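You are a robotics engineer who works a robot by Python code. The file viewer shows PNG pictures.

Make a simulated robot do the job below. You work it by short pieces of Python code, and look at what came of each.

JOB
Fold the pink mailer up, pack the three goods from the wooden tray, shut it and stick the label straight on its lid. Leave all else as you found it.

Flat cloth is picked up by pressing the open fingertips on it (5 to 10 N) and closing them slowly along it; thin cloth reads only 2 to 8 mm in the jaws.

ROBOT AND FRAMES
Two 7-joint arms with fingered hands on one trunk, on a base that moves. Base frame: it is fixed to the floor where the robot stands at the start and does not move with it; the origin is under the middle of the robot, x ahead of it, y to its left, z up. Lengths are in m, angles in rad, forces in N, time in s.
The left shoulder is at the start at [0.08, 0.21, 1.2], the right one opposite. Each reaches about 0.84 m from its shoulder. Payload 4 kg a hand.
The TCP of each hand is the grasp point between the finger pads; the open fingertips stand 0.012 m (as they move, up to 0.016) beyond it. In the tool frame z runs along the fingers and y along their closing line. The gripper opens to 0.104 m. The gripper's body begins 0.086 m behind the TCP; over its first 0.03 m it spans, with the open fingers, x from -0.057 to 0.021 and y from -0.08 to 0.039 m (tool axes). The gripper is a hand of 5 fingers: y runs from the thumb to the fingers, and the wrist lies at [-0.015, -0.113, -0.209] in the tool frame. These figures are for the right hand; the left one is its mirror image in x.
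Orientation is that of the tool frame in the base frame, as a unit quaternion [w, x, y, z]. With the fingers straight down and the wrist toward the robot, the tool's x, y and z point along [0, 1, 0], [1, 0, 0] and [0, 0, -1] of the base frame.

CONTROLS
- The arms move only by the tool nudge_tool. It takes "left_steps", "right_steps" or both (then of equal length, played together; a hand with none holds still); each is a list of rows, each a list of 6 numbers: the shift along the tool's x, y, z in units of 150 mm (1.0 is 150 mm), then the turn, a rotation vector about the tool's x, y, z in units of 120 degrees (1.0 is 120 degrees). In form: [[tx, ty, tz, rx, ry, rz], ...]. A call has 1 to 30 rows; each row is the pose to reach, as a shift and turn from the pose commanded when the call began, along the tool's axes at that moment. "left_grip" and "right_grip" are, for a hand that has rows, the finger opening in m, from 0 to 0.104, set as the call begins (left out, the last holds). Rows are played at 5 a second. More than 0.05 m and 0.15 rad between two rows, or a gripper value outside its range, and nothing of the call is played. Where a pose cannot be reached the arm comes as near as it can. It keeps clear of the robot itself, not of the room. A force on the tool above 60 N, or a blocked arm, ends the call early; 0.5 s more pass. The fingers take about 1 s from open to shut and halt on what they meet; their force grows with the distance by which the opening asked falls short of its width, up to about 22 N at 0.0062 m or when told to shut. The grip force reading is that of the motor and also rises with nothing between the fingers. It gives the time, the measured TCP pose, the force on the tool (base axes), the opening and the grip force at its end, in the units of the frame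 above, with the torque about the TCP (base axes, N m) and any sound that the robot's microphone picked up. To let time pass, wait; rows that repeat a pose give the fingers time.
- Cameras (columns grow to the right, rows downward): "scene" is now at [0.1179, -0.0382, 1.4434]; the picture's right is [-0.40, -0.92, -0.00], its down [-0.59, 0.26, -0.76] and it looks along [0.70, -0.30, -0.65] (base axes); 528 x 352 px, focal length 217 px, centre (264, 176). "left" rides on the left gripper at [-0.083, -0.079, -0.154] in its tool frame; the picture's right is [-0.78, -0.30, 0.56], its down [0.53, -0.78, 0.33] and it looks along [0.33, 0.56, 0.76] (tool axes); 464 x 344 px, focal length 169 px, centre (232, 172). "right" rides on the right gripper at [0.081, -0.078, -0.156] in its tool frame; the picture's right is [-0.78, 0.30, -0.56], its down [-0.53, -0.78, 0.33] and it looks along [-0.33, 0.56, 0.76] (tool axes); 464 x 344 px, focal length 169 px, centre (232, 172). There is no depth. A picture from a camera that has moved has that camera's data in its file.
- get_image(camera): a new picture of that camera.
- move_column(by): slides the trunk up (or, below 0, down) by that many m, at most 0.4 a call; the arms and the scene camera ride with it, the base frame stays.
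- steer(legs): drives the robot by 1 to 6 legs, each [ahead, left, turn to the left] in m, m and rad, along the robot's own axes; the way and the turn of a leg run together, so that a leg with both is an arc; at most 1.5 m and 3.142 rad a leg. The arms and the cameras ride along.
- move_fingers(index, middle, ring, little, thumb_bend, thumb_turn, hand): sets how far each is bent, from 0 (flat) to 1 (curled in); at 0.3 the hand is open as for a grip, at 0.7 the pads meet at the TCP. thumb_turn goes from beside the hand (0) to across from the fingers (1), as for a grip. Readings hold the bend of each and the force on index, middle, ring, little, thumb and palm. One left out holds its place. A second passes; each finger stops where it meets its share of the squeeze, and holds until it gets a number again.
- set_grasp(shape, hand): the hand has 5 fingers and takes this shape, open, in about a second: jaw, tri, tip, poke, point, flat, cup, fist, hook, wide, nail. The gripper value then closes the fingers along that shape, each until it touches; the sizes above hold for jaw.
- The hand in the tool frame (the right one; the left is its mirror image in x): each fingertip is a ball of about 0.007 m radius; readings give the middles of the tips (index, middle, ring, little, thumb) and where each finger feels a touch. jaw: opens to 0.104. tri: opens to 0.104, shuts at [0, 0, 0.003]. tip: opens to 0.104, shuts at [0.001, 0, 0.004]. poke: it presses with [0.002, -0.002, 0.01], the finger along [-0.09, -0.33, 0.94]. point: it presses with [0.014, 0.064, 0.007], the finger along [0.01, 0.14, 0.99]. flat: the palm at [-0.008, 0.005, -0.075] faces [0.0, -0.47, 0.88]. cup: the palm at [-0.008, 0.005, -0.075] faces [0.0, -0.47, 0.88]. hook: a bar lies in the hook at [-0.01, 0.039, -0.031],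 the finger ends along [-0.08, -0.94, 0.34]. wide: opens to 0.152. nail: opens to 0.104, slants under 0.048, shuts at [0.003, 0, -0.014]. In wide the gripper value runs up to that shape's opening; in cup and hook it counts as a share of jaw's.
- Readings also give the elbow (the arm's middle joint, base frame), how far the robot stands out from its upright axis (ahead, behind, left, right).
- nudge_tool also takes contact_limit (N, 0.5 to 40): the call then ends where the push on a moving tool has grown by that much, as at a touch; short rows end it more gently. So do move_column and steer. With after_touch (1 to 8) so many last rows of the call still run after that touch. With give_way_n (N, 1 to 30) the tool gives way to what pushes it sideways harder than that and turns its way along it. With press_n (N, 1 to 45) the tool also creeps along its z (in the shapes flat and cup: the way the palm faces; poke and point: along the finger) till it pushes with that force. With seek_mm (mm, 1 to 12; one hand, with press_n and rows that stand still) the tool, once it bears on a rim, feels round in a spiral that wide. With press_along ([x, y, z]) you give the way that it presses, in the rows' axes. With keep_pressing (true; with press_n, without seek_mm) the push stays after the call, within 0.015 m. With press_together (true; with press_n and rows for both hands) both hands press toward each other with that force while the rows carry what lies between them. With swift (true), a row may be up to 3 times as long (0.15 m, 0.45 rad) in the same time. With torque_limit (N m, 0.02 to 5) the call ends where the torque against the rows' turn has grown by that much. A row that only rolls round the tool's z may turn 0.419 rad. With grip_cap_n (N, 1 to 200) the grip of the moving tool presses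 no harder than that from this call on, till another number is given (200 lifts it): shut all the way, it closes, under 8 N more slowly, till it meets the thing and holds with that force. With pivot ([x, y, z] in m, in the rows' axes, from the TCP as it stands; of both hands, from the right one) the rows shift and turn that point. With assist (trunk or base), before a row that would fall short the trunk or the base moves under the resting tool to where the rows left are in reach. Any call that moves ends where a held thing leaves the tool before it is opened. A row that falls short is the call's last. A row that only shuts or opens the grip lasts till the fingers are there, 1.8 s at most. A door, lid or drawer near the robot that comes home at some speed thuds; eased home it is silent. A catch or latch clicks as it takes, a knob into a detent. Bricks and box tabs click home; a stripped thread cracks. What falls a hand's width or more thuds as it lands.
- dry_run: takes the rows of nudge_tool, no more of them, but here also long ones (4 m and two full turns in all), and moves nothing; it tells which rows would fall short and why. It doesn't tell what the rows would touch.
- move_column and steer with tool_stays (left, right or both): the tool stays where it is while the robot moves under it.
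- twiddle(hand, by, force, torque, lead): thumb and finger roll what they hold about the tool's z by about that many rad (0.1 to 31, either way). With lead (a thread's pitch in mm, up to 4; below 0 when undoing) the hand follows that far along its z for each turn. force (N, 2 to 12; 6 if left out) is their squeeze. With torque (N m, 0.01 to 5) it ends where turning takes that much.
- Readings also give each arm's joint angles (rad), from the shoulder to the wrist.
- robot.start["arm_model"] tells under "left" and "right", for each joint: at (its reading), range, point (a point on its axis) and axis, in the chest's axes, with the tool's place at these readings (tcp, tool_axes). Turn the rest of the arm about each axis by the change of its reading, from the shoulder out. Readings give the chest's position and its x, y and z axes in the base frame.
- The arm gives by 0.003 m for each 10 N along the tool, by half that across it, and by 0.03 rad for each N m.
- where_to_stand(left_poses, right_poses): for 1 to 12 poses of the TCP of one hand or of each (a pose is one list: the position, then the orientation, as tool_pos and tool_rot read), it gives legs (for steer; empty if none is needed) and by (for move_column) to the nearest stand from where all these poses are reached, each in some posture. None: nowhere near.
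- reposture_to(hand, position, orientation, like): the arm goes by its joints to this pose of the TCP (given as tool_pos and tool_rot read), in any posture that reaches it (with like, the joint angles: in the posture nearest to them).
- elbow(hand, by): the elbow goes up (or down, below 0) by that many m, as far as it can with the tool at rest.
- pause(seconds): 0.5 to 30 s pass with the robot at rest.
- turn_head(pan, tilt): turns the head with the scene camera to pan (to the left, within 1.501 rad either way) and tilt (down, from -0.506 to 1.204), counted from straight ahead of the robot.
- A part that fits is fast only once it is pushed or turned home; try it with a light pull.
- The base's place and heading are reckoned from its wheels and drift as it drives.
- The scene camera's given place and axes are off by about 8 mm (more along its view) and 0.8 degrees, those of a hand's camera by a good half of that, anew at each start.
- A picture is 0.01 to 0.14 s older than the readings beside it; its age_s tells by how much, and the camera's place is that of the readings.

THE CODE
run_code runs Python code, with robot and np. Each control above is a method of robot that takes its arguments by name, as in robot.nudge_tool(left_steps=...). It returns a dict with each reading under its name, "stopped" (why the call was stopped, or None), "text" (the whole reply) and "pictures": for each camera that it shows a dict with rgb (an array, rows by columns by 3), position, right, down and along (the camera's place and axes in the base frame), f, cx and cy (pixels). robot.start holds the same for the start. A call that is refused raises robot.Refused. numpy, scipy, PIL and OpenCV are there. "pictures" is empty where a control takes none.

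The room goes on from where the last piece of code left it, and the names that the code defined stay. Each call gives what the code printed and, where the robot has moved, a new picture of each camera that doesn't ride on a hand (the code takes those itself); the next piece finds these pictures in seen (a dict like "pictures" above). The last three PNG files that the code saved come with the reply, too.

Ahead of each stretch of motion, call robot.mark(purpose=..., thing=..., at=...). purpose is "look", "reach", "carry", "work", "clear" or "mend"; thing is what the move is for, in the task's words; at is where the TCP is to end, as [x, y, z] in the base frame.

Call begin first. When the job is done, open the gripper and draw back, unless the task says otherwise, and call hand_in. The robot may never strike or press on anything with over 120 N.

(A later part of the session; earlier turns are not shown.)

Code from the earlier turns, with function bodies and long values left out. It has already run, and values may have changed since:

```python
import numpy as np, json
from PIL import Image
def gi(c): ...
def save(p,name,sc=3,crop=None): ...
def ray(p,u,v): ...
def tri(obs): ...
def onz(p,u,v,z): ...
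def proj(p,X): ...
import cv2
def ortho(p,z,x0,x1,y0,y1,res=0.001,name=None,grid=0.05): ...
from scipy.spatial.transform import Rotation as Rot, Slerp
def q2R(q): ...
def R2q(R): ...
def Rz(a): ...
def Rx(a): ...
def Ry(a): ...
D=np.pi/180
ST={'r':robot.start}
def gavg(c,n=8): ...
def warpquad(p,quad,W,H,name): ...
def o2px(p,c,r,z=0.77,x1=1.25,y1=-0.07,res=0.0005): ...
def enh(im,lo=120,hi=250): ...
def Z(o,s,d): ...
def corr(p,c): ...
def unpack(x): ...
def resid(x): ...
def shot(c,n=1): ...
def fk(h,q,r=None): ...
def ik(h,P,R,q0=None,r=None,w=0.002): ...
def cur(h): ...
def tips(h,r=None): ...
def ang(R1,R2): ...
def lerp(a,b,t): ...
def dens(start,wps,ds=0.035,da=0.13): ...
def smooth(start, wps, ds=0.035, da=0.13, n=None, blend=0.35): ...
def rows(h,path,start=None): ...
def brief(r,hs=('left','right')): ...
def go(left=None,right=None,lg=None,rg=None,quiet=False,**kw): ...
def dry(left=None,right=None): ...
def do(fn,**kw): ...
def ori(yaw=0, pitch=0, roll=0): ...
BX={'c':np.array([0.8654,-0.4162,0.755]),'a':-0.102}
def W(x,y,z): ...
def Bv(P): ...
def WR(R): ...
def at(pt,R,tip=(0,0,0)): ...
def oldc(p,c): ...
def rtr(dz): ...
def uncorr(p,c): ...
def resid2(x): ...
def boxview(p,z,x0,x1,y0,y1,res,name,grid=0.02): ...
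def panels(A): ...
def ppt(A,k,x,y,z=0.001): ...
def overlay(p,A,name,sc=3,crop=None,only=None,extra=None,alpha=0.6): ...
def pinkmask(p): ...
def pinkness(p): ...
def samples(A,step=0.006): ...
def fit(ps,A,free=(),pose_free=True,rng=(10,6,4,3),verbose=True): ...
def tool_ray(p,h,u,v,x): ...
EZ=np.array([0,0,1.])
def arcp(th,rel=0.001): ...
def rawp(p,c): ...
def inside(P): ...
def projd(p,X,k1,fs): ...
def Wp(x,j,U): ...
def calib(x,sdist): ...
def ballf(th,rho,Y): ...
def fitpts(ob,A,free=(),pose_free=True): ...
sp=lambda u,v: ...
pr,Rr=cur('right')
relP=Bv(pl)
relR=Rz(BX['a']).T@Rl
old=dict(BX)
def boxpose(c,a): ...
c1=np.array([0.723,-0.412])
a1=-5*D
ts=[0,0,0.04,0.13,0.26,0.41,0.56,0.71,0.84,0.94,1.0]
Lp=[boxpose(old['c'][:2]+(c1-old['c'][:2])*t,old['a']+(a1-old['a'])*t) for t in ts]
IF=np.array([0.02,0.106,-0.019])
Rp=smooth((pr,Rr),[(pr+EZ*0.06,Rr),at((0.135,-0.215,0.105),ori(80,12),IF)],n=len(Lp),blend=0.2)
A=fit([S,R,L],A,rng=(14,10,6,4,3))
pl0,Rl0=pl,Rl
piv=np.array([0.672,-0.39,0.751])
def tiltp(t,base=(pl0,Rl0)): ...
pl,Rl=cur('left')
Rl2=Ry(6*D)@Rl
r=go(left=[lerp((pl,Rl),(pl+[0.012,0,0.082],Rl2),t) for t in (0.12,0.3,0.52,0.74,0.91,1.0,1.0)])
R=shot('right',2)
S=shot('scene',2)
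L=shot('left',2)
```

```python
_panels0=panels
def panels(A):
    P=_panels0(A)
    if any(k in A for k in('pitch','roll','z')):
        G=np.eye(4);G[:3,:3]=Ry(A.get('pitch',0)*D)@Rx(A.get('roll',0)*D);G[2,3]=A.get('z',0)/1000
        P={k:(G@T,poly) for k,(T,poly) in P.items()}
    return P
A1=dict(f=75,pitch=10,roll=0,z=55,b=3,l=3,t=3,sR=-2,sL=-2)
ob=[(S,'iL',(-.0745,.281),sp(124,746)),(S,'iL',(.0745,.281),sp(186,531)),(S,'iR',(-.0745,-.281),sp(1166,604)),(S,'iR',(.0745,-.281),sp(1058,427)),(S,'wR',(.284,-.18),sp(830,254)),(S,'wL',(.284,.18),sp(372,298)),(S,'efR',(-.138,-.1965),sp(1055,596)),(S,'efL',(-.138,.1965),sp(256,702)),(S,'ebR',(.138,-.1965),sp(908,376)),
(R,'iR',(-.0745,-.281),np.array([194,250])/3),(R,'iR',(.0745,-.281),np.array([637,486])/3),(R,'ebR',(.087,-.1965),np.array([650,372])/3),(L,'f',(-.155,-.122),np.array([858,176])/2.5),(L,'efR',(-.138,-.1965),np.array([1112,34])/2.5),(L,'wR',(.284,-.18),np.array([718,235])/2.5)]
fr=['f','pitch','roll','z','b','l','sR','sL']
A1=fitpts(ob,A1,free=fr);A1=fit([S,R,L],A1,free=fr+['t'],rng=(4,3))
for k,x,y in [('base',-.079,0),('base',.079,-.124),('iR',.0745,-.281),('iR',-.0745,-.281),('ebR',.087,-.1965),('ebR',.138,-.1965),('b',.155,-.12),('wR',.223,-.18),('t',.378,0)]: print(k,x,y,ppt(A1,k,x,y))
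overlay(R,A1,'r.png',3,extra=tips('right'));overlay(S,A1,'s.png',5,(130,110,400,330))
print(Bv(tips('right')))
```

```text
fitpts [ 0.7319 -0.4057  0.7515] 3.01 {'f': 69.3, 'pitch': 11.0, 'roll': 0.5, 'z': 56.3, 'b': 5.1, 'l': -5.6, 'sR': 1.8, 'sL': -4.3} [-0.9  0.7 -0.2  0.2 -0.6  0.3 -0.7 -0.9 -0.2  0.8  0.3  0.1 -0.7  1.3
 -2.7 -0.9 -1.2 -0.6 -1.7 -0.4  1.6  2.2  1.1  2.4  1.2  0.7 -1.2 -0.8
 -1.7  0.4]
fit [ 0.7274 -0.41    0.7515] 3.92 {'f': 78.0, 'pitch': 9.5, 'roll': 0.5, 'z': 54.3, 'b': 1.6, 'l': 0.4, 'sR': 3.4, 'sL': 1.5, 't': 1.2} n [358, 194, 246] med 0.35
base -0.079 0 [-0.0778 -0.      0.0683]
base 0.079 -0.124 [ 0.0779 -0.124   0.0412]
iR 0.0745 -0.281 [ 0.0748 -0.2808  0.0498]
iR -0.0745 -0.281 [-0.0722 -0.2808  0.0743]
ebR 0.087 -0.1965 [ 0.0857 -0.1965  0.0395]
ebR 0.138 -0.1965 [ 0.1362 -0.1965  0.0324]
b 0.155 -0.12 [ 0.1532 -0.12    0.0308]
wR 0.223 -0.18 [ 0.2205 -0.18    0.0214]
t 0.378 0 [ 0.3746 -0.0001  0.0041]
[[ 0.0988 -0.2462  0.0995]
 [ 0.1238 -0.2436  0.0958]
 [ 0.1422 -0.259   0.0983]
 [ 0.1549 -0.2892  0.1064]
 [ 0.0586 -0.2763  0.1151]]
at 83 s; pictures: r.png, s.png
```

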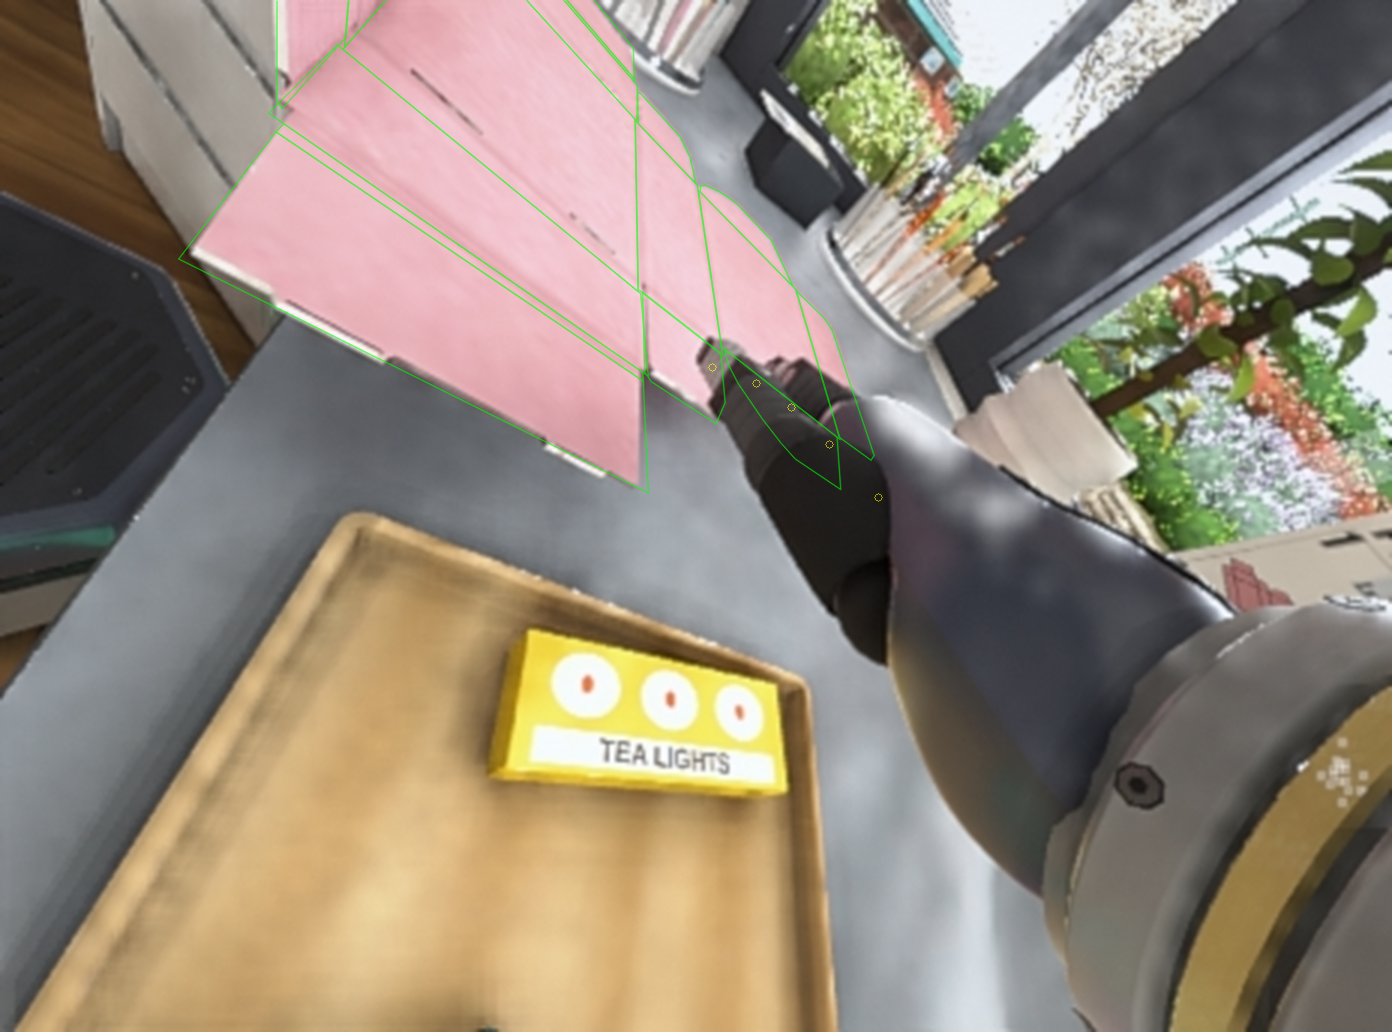

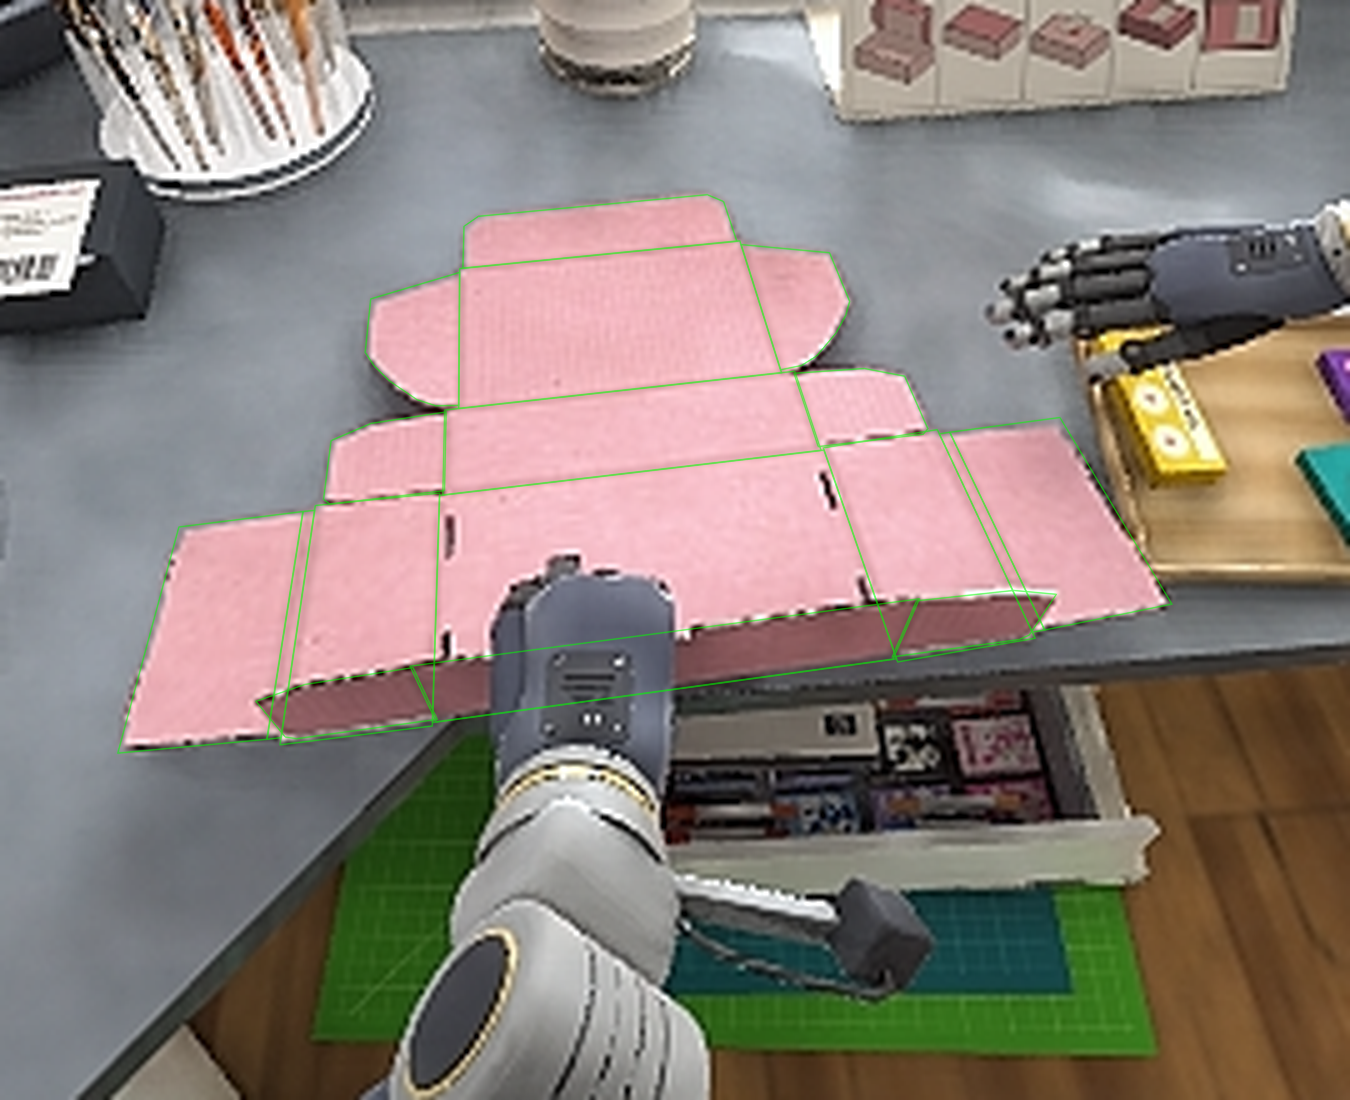

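```python
old=dict(BX);pl,Rl=cur('left');relP=Bv(pl);relR=Rz(BX['a']).T@Rl
MJ=np.array([-0.011,0.059,0.004])
def wingpose(th,phi,rho=0.13,Y=-0.135,t=25,yo=0,off=0.008):
    a=th*D;pt=(0.079+rho*np.cos(a)+off*np.sin(a),Y,0.001+rho*np.sin(a)-off*np.cos(a))
    return at(pt,Ry(-phi*D)@Rz(-yo*D)@ori(-90,-(90-t)),MJ)
for c,a in (((0.735,-0.385),-25),((0.735,-0.385),-15)):
    BX['c']=np.r_[c,0.7515];BX['a']=a*D;print(c,a)
    q=np.array([0.3,0.8,-0.3,1.0,0.0,-1.4,2.0])
    for th,phi in ((6,0),(20,15),(45,38),(70,55),(90,68),(115,78),(137,82)):
        P,R_=wingpose(th,phi);q,e,pts=ik('right',P,R_,q0=q);print(th,np.round(q,2),round(e,3),np.round(pts[3],2),np.round(pts[5],2),np.round(P+R_@[0.081,-0.078,-0.156],2))
BX.update(old)
print(ST['r']['right_joint angles'])
```

```text
(0.735, -0.385) -25
6 [ 0.18  0.79 -0.08  0.99  0.53 -1.64  1.88] 0.0 [ 0.53 -0.65  0.92] [ 0.81 -0.7   1.  ] [ 0.91 -0.71  0.95]
20 [ 0.18  0.6  -0.11  1.37  0.46 -1.57  1.89] 0.0 [ 0.48 -0.64  0.89] [ 0.75 -0.67  1.03] [ 0.86 -0.69  1.  ]
45 [ 0.15  0.29 -0.17  1.83  0.29 -1.35  1.83] 0.0 [ 0.4  -0.62  0.86] [ 0.65 -0.63  1.03] [ 0.76 -0.64  1.05]
70 [ 0.09 -0.04 -0.22  2.1   0.09 -1.02  1.79] 0.0 [ 0.31 -0.6   0.85] [ 0.56 -0.59  1.01] [ 0.67 -0.6   1.06]
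90 [ 0.07 -0.36 -0.3   2.17 -0.16 -0.59  1.81] 0.0 [ 0.21 -0.59  0.88] [ 0.5  -0.56  0.97] [ 0.59 -0.56  1.04]
115 [ 0.24 -0.71 -0.45  2.12 -0.32 -0.08  1.7 ] 0.0 [ 0.14 -0.54  0.93] [ 0.44 -0.53  0.92] [ 0.52 -0.53  1.  ]
137 [ 0.29 -0.87 -0.44  1.99 -0.34  0.25  1.62] 0.0 [ 0.11 -0.52  0.97] [ 0.4  -0.51  0.88] [ 0.47 -0.51  0.96]
(0.735, -0.385) -15
6 [ 0.1   0.98 -0.04  0.64  0.52 -1.57  1.69] 0.0 [ 0.57 -0.64  0.97] [ 0.87 -0.68  1.  ] [ 0.97 -0.68  0.95]
20 [ 0.1   0.75 -0.05  1.13  0.49 -1.55  1.71] 0.0 [ 0.52 -0.63  0.92] [ 0.8  -0.67  1.03] [ 0.91 -0.66  1.  ]
45 [ 0.09  0.41 -0.08  1.66  0.42 -1.37  1.64] 0.0 [ 0.44 -0.62  0.87] [ 0.69 -0.64  1.03] [ 0.8  -0.63  1.05]
70 [ 0.07  0.09 -0.1   1.98  0.36 -1.08  1.53] 0.0 [ 0.34 -0.6   0.85] [ 0.6  -0.61  1.01] [ 0.7  -0.61  1.06]
90 [ 0.03 -0.23 -0.11  2.1   0.38 -0.69  1.35] 0.0 [ 0.25 -0.59  0.86] [ 0.53 -0.59  0.97] [ 0.62 -0.58  1.04]
115 [-0.22 -0.53 -0.01  2.1   0.44 -0.2   1.22] 0.0 [ 0.17 -0.62  0.9 ] [ 0.47 -0.58  0.92] [ 0.55 -0.56  1.  ]
137 [-0.32 -0.68 -0.04  2.01  0.4   0.13  1.22] 0.0 [ 0.14 -0.65  0.93] [ 0.42 -0.57  0.88] [ 0.5  -0.55  0.96]
[0.649, 1.108, -0.745, 0.499, 1.471, -1.618, -1.712]
at 83 s; pictures: none, as the robot has not moved
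```

```python
print(BX, A1)
p=shot('scene'); save(p,'s.png',2)
pl=shot('left'); save(pl,'l.png',2)
pr=shot('right'); save(pr,'r.png',2)
print(ST['r']['text'])
```

```text
{'c': array([ 0.7274, -0.41  ,  0.7515]), 'a': np.float64(0.06845989376648767)} {'f': 78.0, 'pitch': 9.5, 'roll': 0.5, 'z': 54.3, 'b': 1.6, 'l': 0.4, 't': 1.2, 'sR': 3.4, 'sL': 1.5}
clock: 83.4
left_tool_pos: [0.6422, -0.3937, 0.8565]
left_tool_rot: [0.132, 0.723, 0.665, 0.136]
left_ft_force: [-0.2, -0.6, 0.3]
left_wrist_torque: [0.02, 0.01, -0.09]
left_finger_gap: 0.0001
left_finger_force: 12.9
left_shape: fingers
left_bend: [0.68, 0.69, 0.63, 0.47, 0.77, 1.0]
left_finger forces: [3.5, 9.8, 0.0, 0.0, 13.0, 0.0]
left_fingertips: [[-0.0067, 0.0105, 0.0037], [0.0065, 0.007, 0.0043], [0.0278, 0.0187, -0.0031], [0.0422, 0.0381, -0.0107], [-0.0019, -0.0033, -0.0002]]
left_touch: [[-0.0069, 0.0054, 0.0016], [0.0057, 0.004, 0.0037], -, -, [-0.0028, 0.0023, 0.0005]]
left_joint angles: [0.047, -0.201, -0.99, 2.15, -0.925, -1.295, 0.757]
left_elbow: [0.3009, -0.1599, 0.8576]
right_tool_pos: [0.8308, -0.7384, 0.8089]
right_tool_rot: [0.008, 0.132, 0.987, 0.09]
right_ft_force: [0.5, -0.3, -0.5]
right_wrist_torque: [-0.02, -0.03, 0.01]
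right_finger_gap: 0.0959
right_finger_force: 0.1
right_shape: flat
right_bend: [0.0, 0.0, 0.0, 0.0, 0.7, 0.0]
right_finger forces: [0.0, 0.1, 0.0, 0.0, 0.0, 0.1]
right_fingertips: [[0.0123, 0.0957, -0.0252], [-0.0106, 0.1055, -0.0198], [-0.033, 0.0976, -0.024], [-0.0548, 0.0751, -0.0365], [0.0405, 0.0575, -0.0478]]
right_joint angles: [0.649, 1.108, -0.745, 0.499, 1.471, -1.618, -1.712]
right_elbow: [0.5235, -0.7831, 1.0021]
left joints allow a turn about the tool's z of: [5.236, -0.524]
trunk travel left (down, up): [-0.525, 0.315]
robot x, y, heading: [0.2718, -0.3834, -0.077]
stands out: [0.659, 0.27, 0.299, 0.52]
chest position: [0.2758, -0.3834, 1.1503]
chest axes: [[0.997, -0.0774, -0.0021], [0.0774, 0.997, 0.001], [0.002, -0.0012, 1.0]]
head pan, tilt: [0.002, 0.85]
at 83 s; pictures: s.png, l.png, r.png
```

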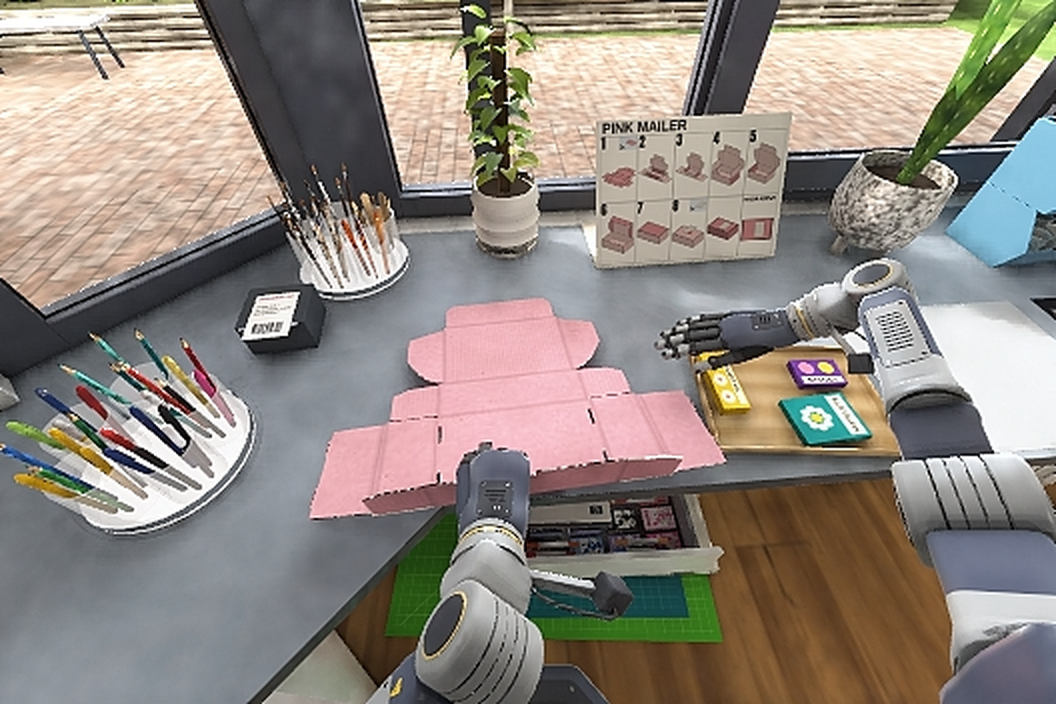

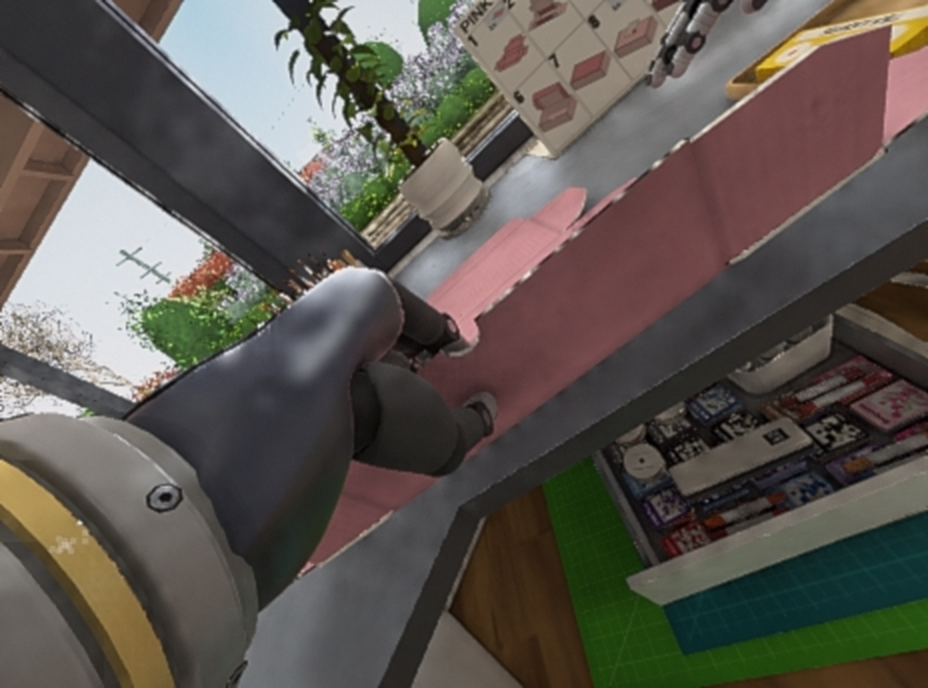

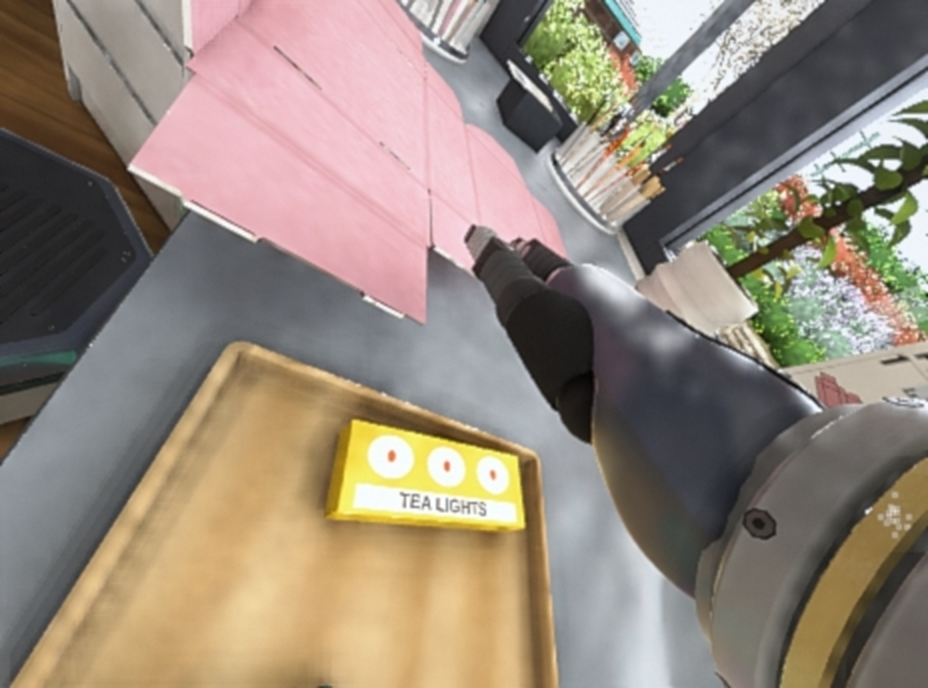

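```python
MCP=np.array([[0.008,0.012,-0.072],[-0.011,0.015,-0.072],[-0.029,0.012,-0.073],[-0.046,0.004,-0.076]])
FL=np.array([[0.011,0.093,-0.021],[-0.011,0.104,-0.016],[-0.033,0.096,-0.020],[-0.0548,0.074,-0.033],[0.044,0.056,-0.047]])
JO=np.array([[0.006,0.059,0.003],[-0.011,0.059,0.004],[-0.028,0.06,0],[-0.043,0.057,-0.019],[0,-0.06,0.002]])
JS=np.array([[0.006,0.007,0.004],[-0.011,0.007,0.004],[-0.027,0.008,0],[-0.042,0.01,-0.012],[0,-0.008,0.003]])
def jaw(g): return JS+(JO-JS)*g/0.104
def handpts(h,T):
    # T: 5 fingertips in right-hand convention; returns centres, radii, names (tool frame of h)
    C=[];Rr=[];N=[]
    for i in range(4):
        L=np.linalg.norm(FL[i]-MCP[i]);v=T[i]-MCP[i];d=np.linalg.norm(v);u=v/d
        sag=np.sqrt(max(0,3*d*(L-d)/8));n=np.array([0,u[2],-u[1]])
        for s in np.linspace(0,1,9): C.append(MCP[i]+v*s+n*4*sag*s*(1-s));Rr.append(0.011-0.004*s);N.append('imrl'[i]+str(int(s*8)))
    TB=np.array([0.012,-0.035,-0.105]);v=T[4]-TB;d=np.linalg.norm(v);u=v/d;sag=np.sqrt(max(0,3*d*(0.125-d)/8))
    n=np.array([0,-u[2],u[1]]) if T[4][0]<0.025 else np.array([0.8,0,0])
    if T[4][0]>=0.025: sag=0.012
    for s in np.linspace(0,1,9): C.append(TB+v*s+n*4*sag*s*(1-s)*0.8);Rr.append(0.016-0.009*s);N.append('t'+str(int(s*8)))
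    for s in np.linspace(0,1,4):
        for x in(-0.038,-0.018,0.002): C.append(np.array([x,0.008,-0.088])*(1-s)+s*np.array([-0.015+(x+0.018)*0.5,-0.06,-0.135]));Rr.append(0.019+0.008*s);N.append('palm')
    for s in(0.35,0.7,1): C.append(np.array([-0.015,-0.06,-0.135])*(1-s)+s*np.array([-0.015,-0.113,-0.209]));Rr.append(0.04);N.append('wrist')
    C.append(np.array([0.081,-0.078,-0.166]));Rr.append(0.024);N.append('cam')
    C=np.array(C)
    if h=='left': C[:,0]*=-1
    return C,np.array(Rr),N
def mytips(h):
    T=np.array(ST['r'][h+'_fingertips'],float)
    if h=='left': T[:,0]*=-1
    return T
def hworld(h,pose,T):
    C,Rr,N=handpts(h,T);return pose[0]+C@pose[1].T,Rr,N
def pdist(Pb,T,poly):
    Q=(Pb-T[:3,3])@T[:3,:3];pl=np.array(poly,np.float32)*1000
    d2=np.array([-cv2.pointPolygonTest(pl.reshape(-1,1,2),(float(q[0]*1000),float(q[1]*1000)),True)/1000 for q in Q]).clip(0)
    return np.hypot(d2,Q[:,2]-0.001)-0.001
def clr(h,pose,T,A,thr=0.012,skip=()):
    C,Rr,N=hworld(h,pose,T);Pb=Bv(C);o={}
    for k,(Tt,poly) in panels(A).items():
        if k in skip: continue
        d=pdist(Pb,Tt,poly)-Rr;i=np.argmin(d)
        if d[i]<thr:o[k]=(N[i],round(d[i]*1000))
    d=C[:,2]-0.751-Rr;d[(C[:,0]+Rr<0.672)&(C[:,1]<-0.29)]=1;i=np.argmin(d)
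    if d[i]<thr:o['desk']=(N[i],round(d[i]*1000))
    return o
def drawhand(im,p,h,pose,T,sc,crop):
    C,Rr,N=hworld(h,pose,T)
    for c,r in zip(C,Rr):
        z=(c-p['position'])@p['along']
        if z>0.03: cv2.circle(im,tuple(int(v) for v in (proj(p,c)-crop[:2])*sc),int(r/z*p['f']*sc),(0,255,255),1)
    return im
p=shot('scene',3);crop=(200,110,480,330)
im=overlay(p,A1,None,4,crop)
for h in('left','right'): drawhand(im,p,h,cur(h),mytips(h),4,crop)
Image.fromarray(im).save('s.png')
```

```text
at 83 s; pictures: s.png
```

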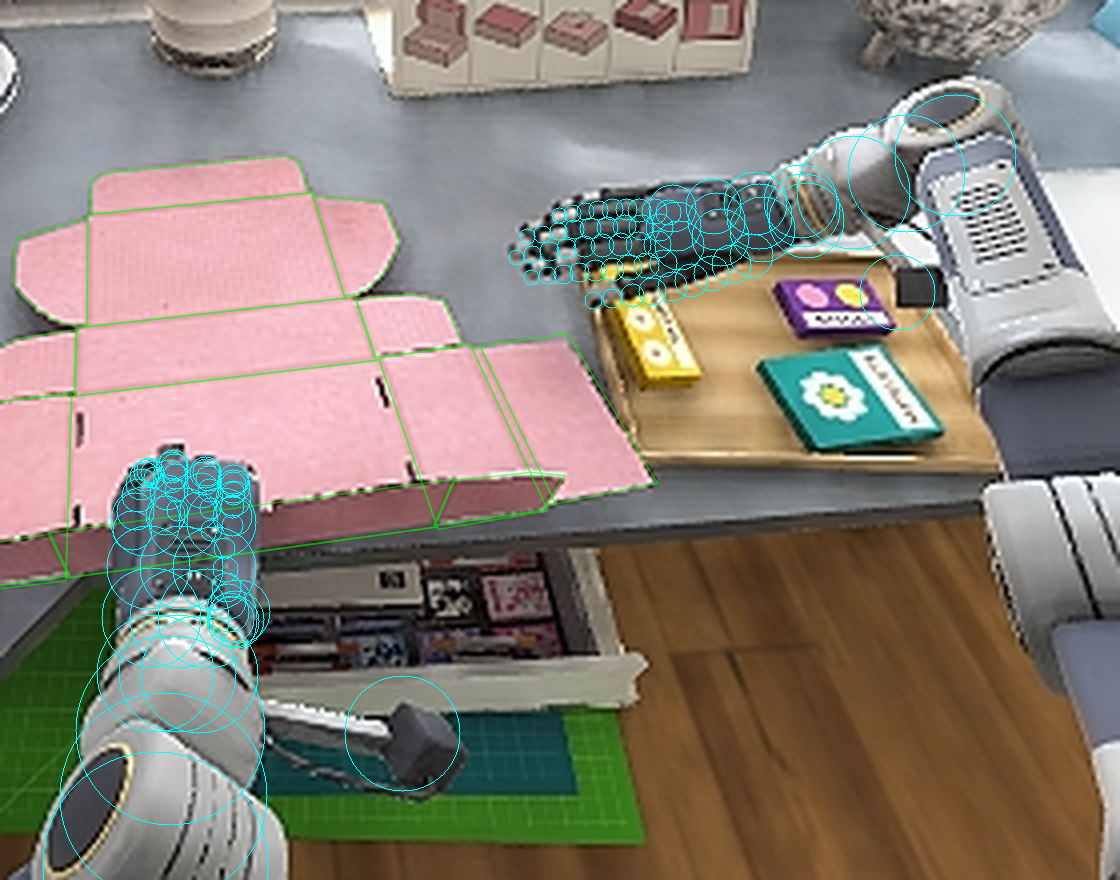

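```python
FD=np.array([0,0.88,0.47]);FD/=np.linalg.norm(FD)
def flatR(psi,slope,sup): return ori(psi,28-slope)@Rot.from_rotvec(FD*sup*D).as_matrix()
def wallpt(th,rho,Y,off=0.008):
    a=th*D;return (0.079+rho*np.cos(a)+off*np.sin(a),Y,0.001+rho*np.sin(a)-off*np.cos(a))
BX0=dict(BX)
BX['c']=np.array([0.735,-0.385,0.7515]);BX['a']=-15*D
def ikpath(h,poses,q=None,r=None,pr=True):
    out=[]
    for ps in poses:
        q,e,J=ik(h,ps[0],ps[1],q,r);out.append((q,e,J))
        if pr: print(np.round(q,2),round(e,4),'elbow',np.round(J[3],2),'wrist',np.round(J[5],2))
    return out
st=[(5,0.155,-0.115,75,17,0),(20,0.15,-0.11,78,12,0),(45,0.135,-0.10,88,8,0),(70,0.11,-0.095,100,12,10),(90,0.08,-0.09,108,25,25),(110,0.062,-0.09,108,38,30),(135,0.06,-0.085,105,45,30)]
q=None
for th,rho,Y,psi,sl,su in st:
    ps=at(wallpt(th,rho,Y),flatR(psi,sl,su),FL[1])
    q,e,J=ik('right',*ps,q)
    print(th,np.round(q,2),round(e,4),'wr',np.round(J[5],2),clr('right',ps,FL,{'f':78,'b':th}))
BX.update(BX0)
```

```text
5 [ 0.51  0.88 -0.74  0.6   1.42 -1.19 -1.49] 0.0 wr [ 0.81 -0.78  0.91] {'l': ('m8', 0), 'wR': ('l8', -8), 'desk': ('m8', 0)}
20 [ 0.54  0.88 -0.71  0.67  1.47 -1.27 -1.52] 0.0 wr [ 0.81 -0.78  0.92] {'l': ('i8', -3), 'wR': ('r5', -9)}
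45 [ 0.56  0.9  -0.71  0.73  1.53 -1.44 -1.57] 0.0 wr [ 0.81 -0.79  0.95] {'l': ('m7', -3), 'wR': ('m4', -9)}
70 [ 0.54  0.96 -0.77  0.74  1.54 -1.66 -1.45] 0.0 wr [ 0.82 -0.77  0.98] {'l': ('m8', 0), 'wR': ('i2', -6)}
90 [ 0.48  1.03 -0.88  0.79  1.45 -1.79 -1.18] 0.0 wr [ 0.84 -0.72  1.01] {'b': ('m8', 1), 'l': ('i7', -3), 'wR': ('i6', -8)}
110 [ 0.5   1.01 -0.96  1.02  1.33 -1.82 -0.89] 0.0 wr [ 0.82 -0.67  1.03] {'b': ('i8', -1), 'l': ('i7', -6), 'ebR': ('i7', 12), 'wR': ('t7', -7)}
135 [ 0.53  0.95 -1.02  1.22  1.24 -1.82 -0.69] 0.0 wr [ 0.79 -0.64  1.04] {'b': ('m8', 0), 'l': ('i8', -2), 'wR': ('i7', 11)}
at 83 s; pictures: none, as the robot has not moved
```

```python
def boxT(c,a,A):
    G=np.eye(4);G[:3,:3]=Rz(a)@Ry(A.get('pitch',0)*D)@Rx(A.get('roll',0)*D);G[:3,3]=np.array(c)+[0,0,A.get('z',0)/1000];return G
def toT(ps):
    G=np.eye(4);G[:3,:3]=ps[1];G[:3,3]=ps[0];return G
def toP(G): return G[:3,3].copy(),G[:3,:3].copy()
REL=np.linalg.inv(boxT(BX['c'],BX['a'],A1))@toT(cur('left'))
tl=toP(boxT([0.735,-0.388,0.7515],-18*D,{'pitch':16.5,'z':99.4})@REL)
print(tl[0],ik('left',*tl)[:2])
BX['c']=np.array([0.735,-0.385,0.7515]);BX['a']=-15*D
Rr_=flatR(75,17,0);fin=at((0.235,-0.115,0.012),Rr_,FL[1]);dF=fin[1]@FD
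pre=(fin[0]-dF*0.10,fin[1]);print(pre[0],cur('right')[0])
BX.update(BX0)
L=smooth(cur('left'),[tl],n=9);Rp=smooth(cur('right'),[pre],n=7)
C,Rr,N=hworld('right',pre,FL);m=(C[:,1]<-0.70);print('low over tray',np.round((C[m,2]-Rr[m]).min(),3))
dry(L,Rp)
robot.mark(purpose='carry',thing='pink mailer blank, turned and tilted so the hand gets under the lid',at=list(tl[0]))
r=go(left=L,right=Rp)
p=shot('scene',2);pr=shot('right',2)
BX['c']=np.array([0.735,-0.388,0.7515]);BX['a']=-15*D
A2=dict(A1,pitch=16.5,z=99.4,roll=0)
overlay(p,A2,'s.png',4,(130,110,430,330));save(pr,'r.png',2)
```

```text
[ 0.6686 -0.3429  0.9113] (array([ 0.337 ,  0.0367, -0.7189,  2.3687,  0.0196, -1.4891,  0.0205]), np.float64(7.043635097014366e-05))
[ 0.8254 -0.7199  0.7574] [ 0.8308 -0.7384  0.8089]
low over tray 0.803
DRY every row is in reach
left fingertips at the last pose, as now bent (base frame): [[0.675, -0.353, 0.91], [0.679, -0.339, 0.908], [0.697, -0.324, 0.919], [0.719, -0.318, 0.931], [0.666, -0.342, 0.91]]
right fingertips at the last pose, as now bent (base frame): [[0.859, -0.638, 0.801], [0.885, -0.64, 0.798], [0.899, -0.658, 0.8], [0.906, -0.691, 0.808], [0.813, -0.66, 0.815]]
t 85.8 stopped: None
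  left pos [0.6697, -0.3412, 0.9113] F [0.3, 0.1, -0.2] T [0.0, -0.01, 0.0] gap 0.0008 ff [5.6, 7.9, 0.0, 0.0, 13.9, 0.1] q [0.276, 0.031, -0.644, 2.382, 0.024, -1.496, 0.01]
  right pos [0.8255, -0.7213, 0.7565] F [0.6, -1.5, 0.3] T [0.02, -0.01, 0.01] gap 0.0959 ff [0.1, 0.0, 0.0, 0.0, 0.1, 0.0] q [0.773, 0.878, -0.789, 0.784, 1.419, -1.377, -1.496]
  > left_touch: [[-0.0079, 0.0086, 0.0026], [0.0055, 0.0005, 0.0028], -, -, [-0.0014, 0.0017, 0.0013]]
  > left joints allow a turn about the tool's z of: [4.363, -0.873]
  > right joints allow a turn about the tool's z of: [3.665, -0.524]
at 86 s; pictures: scene, s.png, r.png
```

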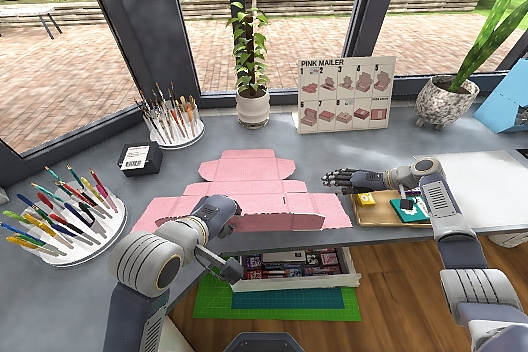

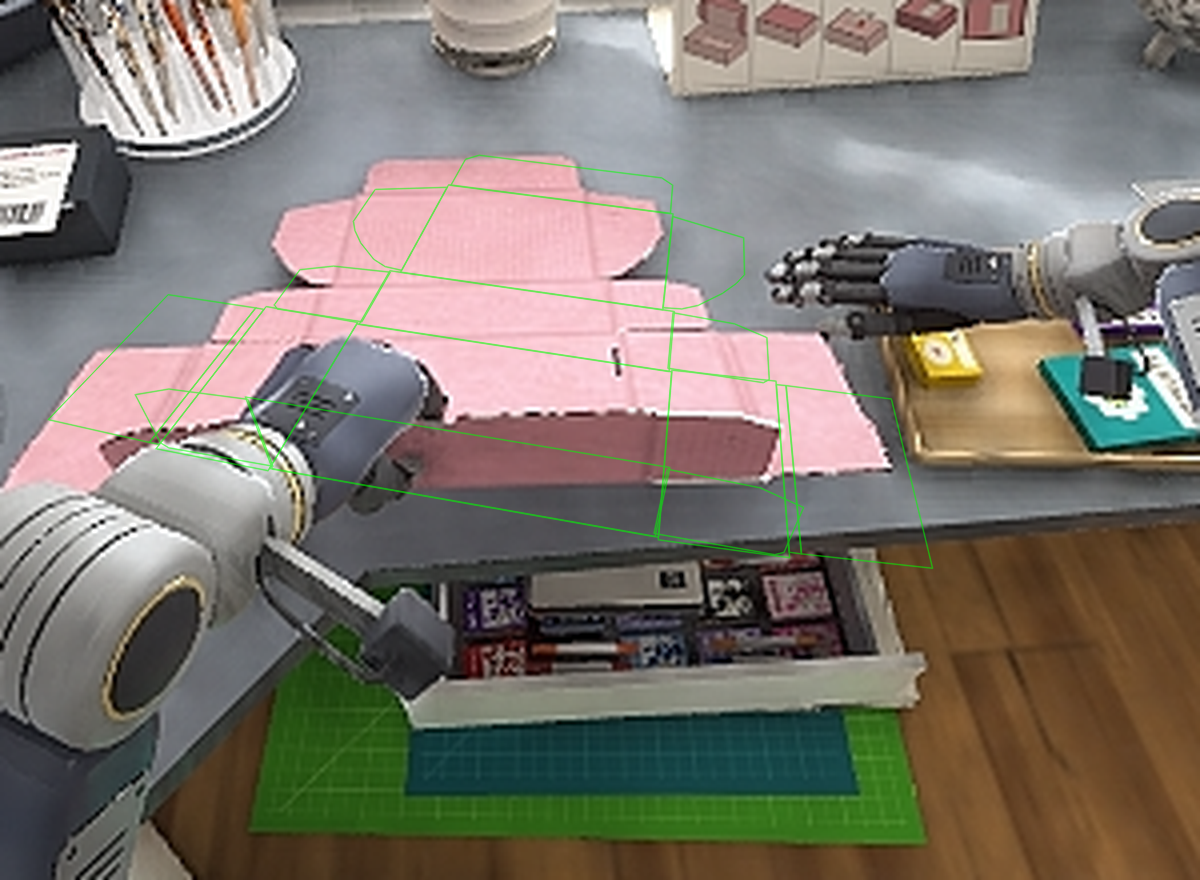

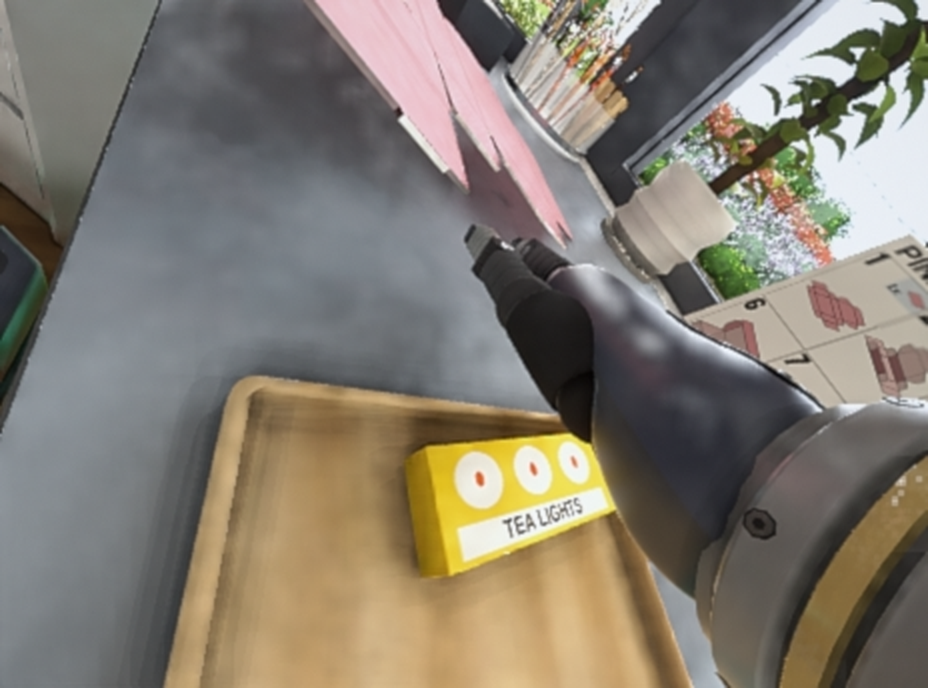

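```python
BX['c']=np.array([0.742,-0.368,0.7515]);BX['a']=-3*D
s4=lambda u,v:np.array([130+u/4,110+v/4])
ob=[(p,'iR',(-.0745,-.281),s4(890,466)),(p,'iR',(.0745,-.281),s4(825,335)),(p,'iL',(.0745,.281),s4(97,353)),(p,'wR',(.284,-.18),s4(660,203)),(p,'wL',(.284,.18),s4(285,212)),(p,'ebR',(.0825,-.194),s4(711,327)),(p,'ebL',(.0825,.194),s4(212,341)),(pr,'iR',(.0745,-.281),np.array([468,186])/2),(pr,'wR',(.284,-.18),np.array([570,240])/2)]
A2=fitpts(ob,A2,free=['pitch','roll','z'])
A2=fit([p,pr],A2,free=['pitch','roll','z','b','sR','sL','f'],rng=(4,3,3))
overlay(p,A2,'s.png',4,(130,110,430,330));overlay(pr,A2,'r.png',2)
print([np.round(ppt(A2,'wR',x,-.17)[2],3) for x in(.21,.24,.28)],ppt(A2,'t',.378,0))
```

```text
fitpts [ 0.7375 -0.3644  0.7515] -2.73 {'pitch': 14.1, 'roll': 0.6, 'z': 94.5} [ 0.7  4.7 -0.5 -0.3 -1.9 -0.2 -1.2 -0.8 -0.9 -1.7 -0.8  2.8 -0.9  1.5
  2.6 -0.6 -0.4  4.4]
fit [ 0.742  -0.3685  0.7515] -2.16 {'pitch': 17.3, 'roll': 0.4, 'z': 103.5, 'b': 2.4, 'sR': -0.0, 'sL': 1.3, 'f': 69.4} n [322, 145] med 0.25
[np.float64(0.047), np.float64(0.039), np.float64(0.029)] [ 0.3654 -0.0001  0.0069]
at 86 s; pictures: s.png, r.png
```

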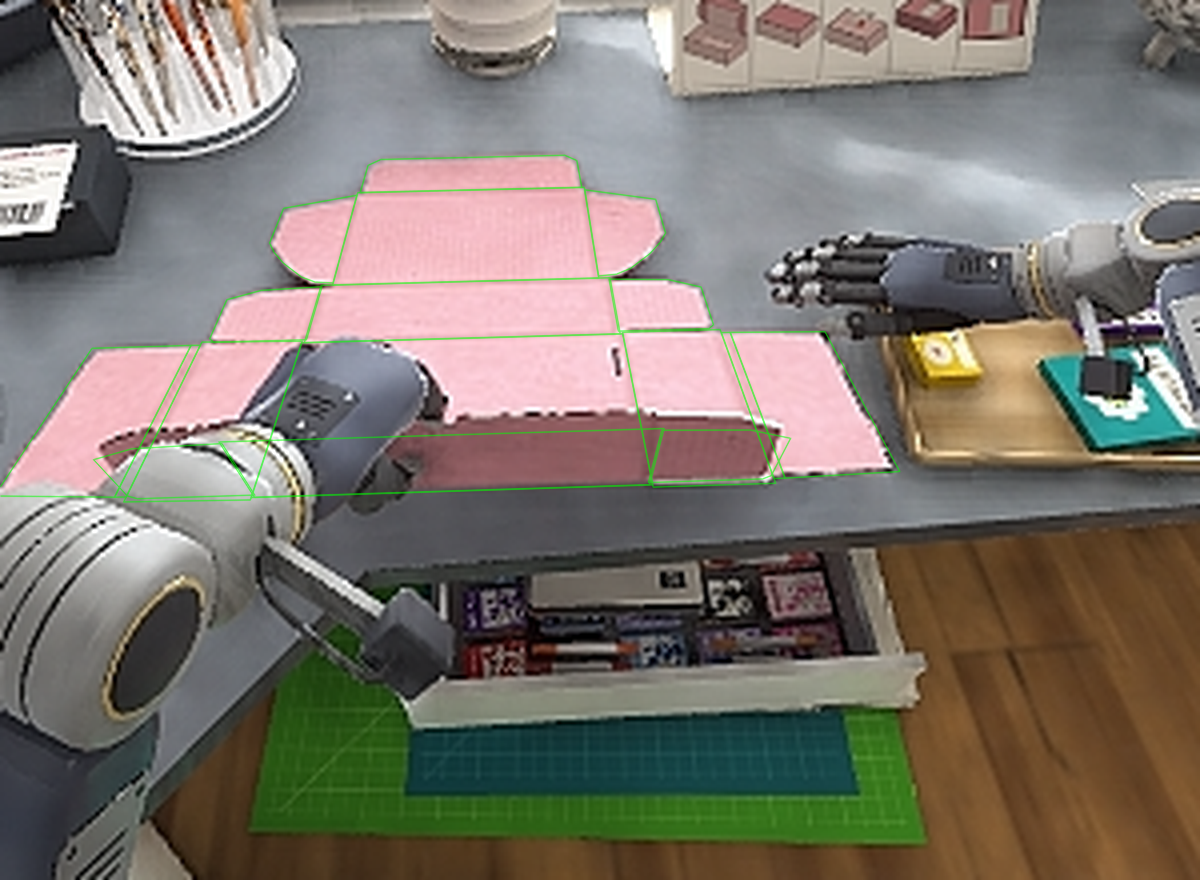

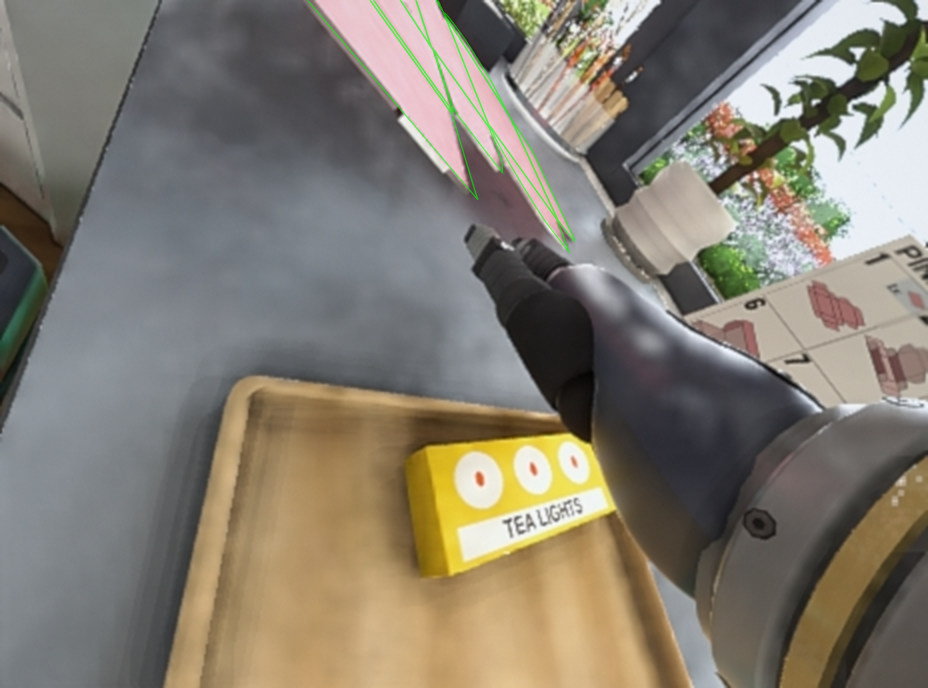

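```python
A2['f']=78
G0=boxT(BX['c'],BX['a'],A2);pin=(np.linalg.inv(G0)@np.r_[cur('left')[0],1])[:3];print('pinch in box',pin)
REL=np.linalg.inv(G0)@toT(cur('left'))
cN=np.array([0.712,-0.322,0.7515]);aN=-10*D
G1=boxT(cN,aN,{'pitch':16.5,'z':98.5})
tl=toP(G1@REL);tl=(tl[0],Rz(14*D)@tl[1])
print(tl[0],ik('left',*tl)[:2])
BX0=dict(BX);BX['c']=cN;BX['a']=aN
q=None
A3=dict(A2,pitch=16.5,z=98.5,roll=0)
for pt,psi,sl in[((0.215,-0.215,0.022),78,17),((0.225,-0.165,0.013),78,17),((0.238,-0.115,0.012),78,16)]:
    ps=at(pt,flatR(psi,sl,0),FL[1]);q,e,J=ik('right',*ps,q);print(np.round(q,2),round(e,4),clr('right',ps,FL,A3))
pre=at((0.215,-0.215,0.022),flatR(78,17,0),FL[1])
lp=at((-0.005,0.015,0.0085),ori(-5,5),JO[1]*[-1,1,1]);print(ik('left',*lp)[:2],clr('left',lp,JO,{'f':78,'b':137,'l':8},0.03))
BX.update(BX0)
L=smooth(cur('left'),[tl],n=5);Rp=smooth(cur('right'),[(cur('right')[0]*0.5+pre[0]*0.5+[0,0,0.008],lerp(cur('right'),pre,0.5)[1]),pre],n=6)
dry(L,Rp)
```

```text
pinch in box [-0.0867  0.0248  0.0318]
[ 0.6433 -0.2847  0.9051] (array([ 0.3376, -0.2398, -0.4819,  2.5109,  0.045 , -1.3862, -0.174 ]), np.float64(2.8809919479964876e-05))
[ 0.61  0.9  -0.8   0.67  1.45 -1.35 -1.58] 0.0 {}
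[ 0.49  0.89 -0.79  0.64  1.46 -1.26 -1.53] 0.0 {'wR': ('r7', 10), 'desk': ('m8', 6)}
[ 0.36  0.92 -0.77  0.55  1.49 -1.18 -1.52] 0.0 {'wR': ('l6', -9), 'desk': ('m8', 5)}
(array([ 0.2681, -0.373 , -0.4734,  2.1155, -0.1376, -1.0449, -0.0482]), np.float64(3.1613317923202064e-05)) {'base': ('m8', -1), 'f': ('palm', 12), 'b': ('m5', 20), 'l': ('palm', -7), 't': ('wrist', -27), 'desk': ('t8', -6)}
DRY every row is in reach
left fingertips at the last pose, as now bent (base frame): [[0.652, -0.296, 0.904], [0.651, -0.28, 0.902], [0.669, -0.265, 0.913], [0.689, -0.256, 0.926], [0.639, -0.287, 0.904]]
right fingertips at the last pose, as now bent (base frame): [[0.861, -0.571, 0.782], [0.887, -0.57, 0.779], [0.904, -0.586, 0.781], [0.915, -0.617, 0.789], [0.819, -0.599, 0.796]]
at 86 s; pictures: scene
```

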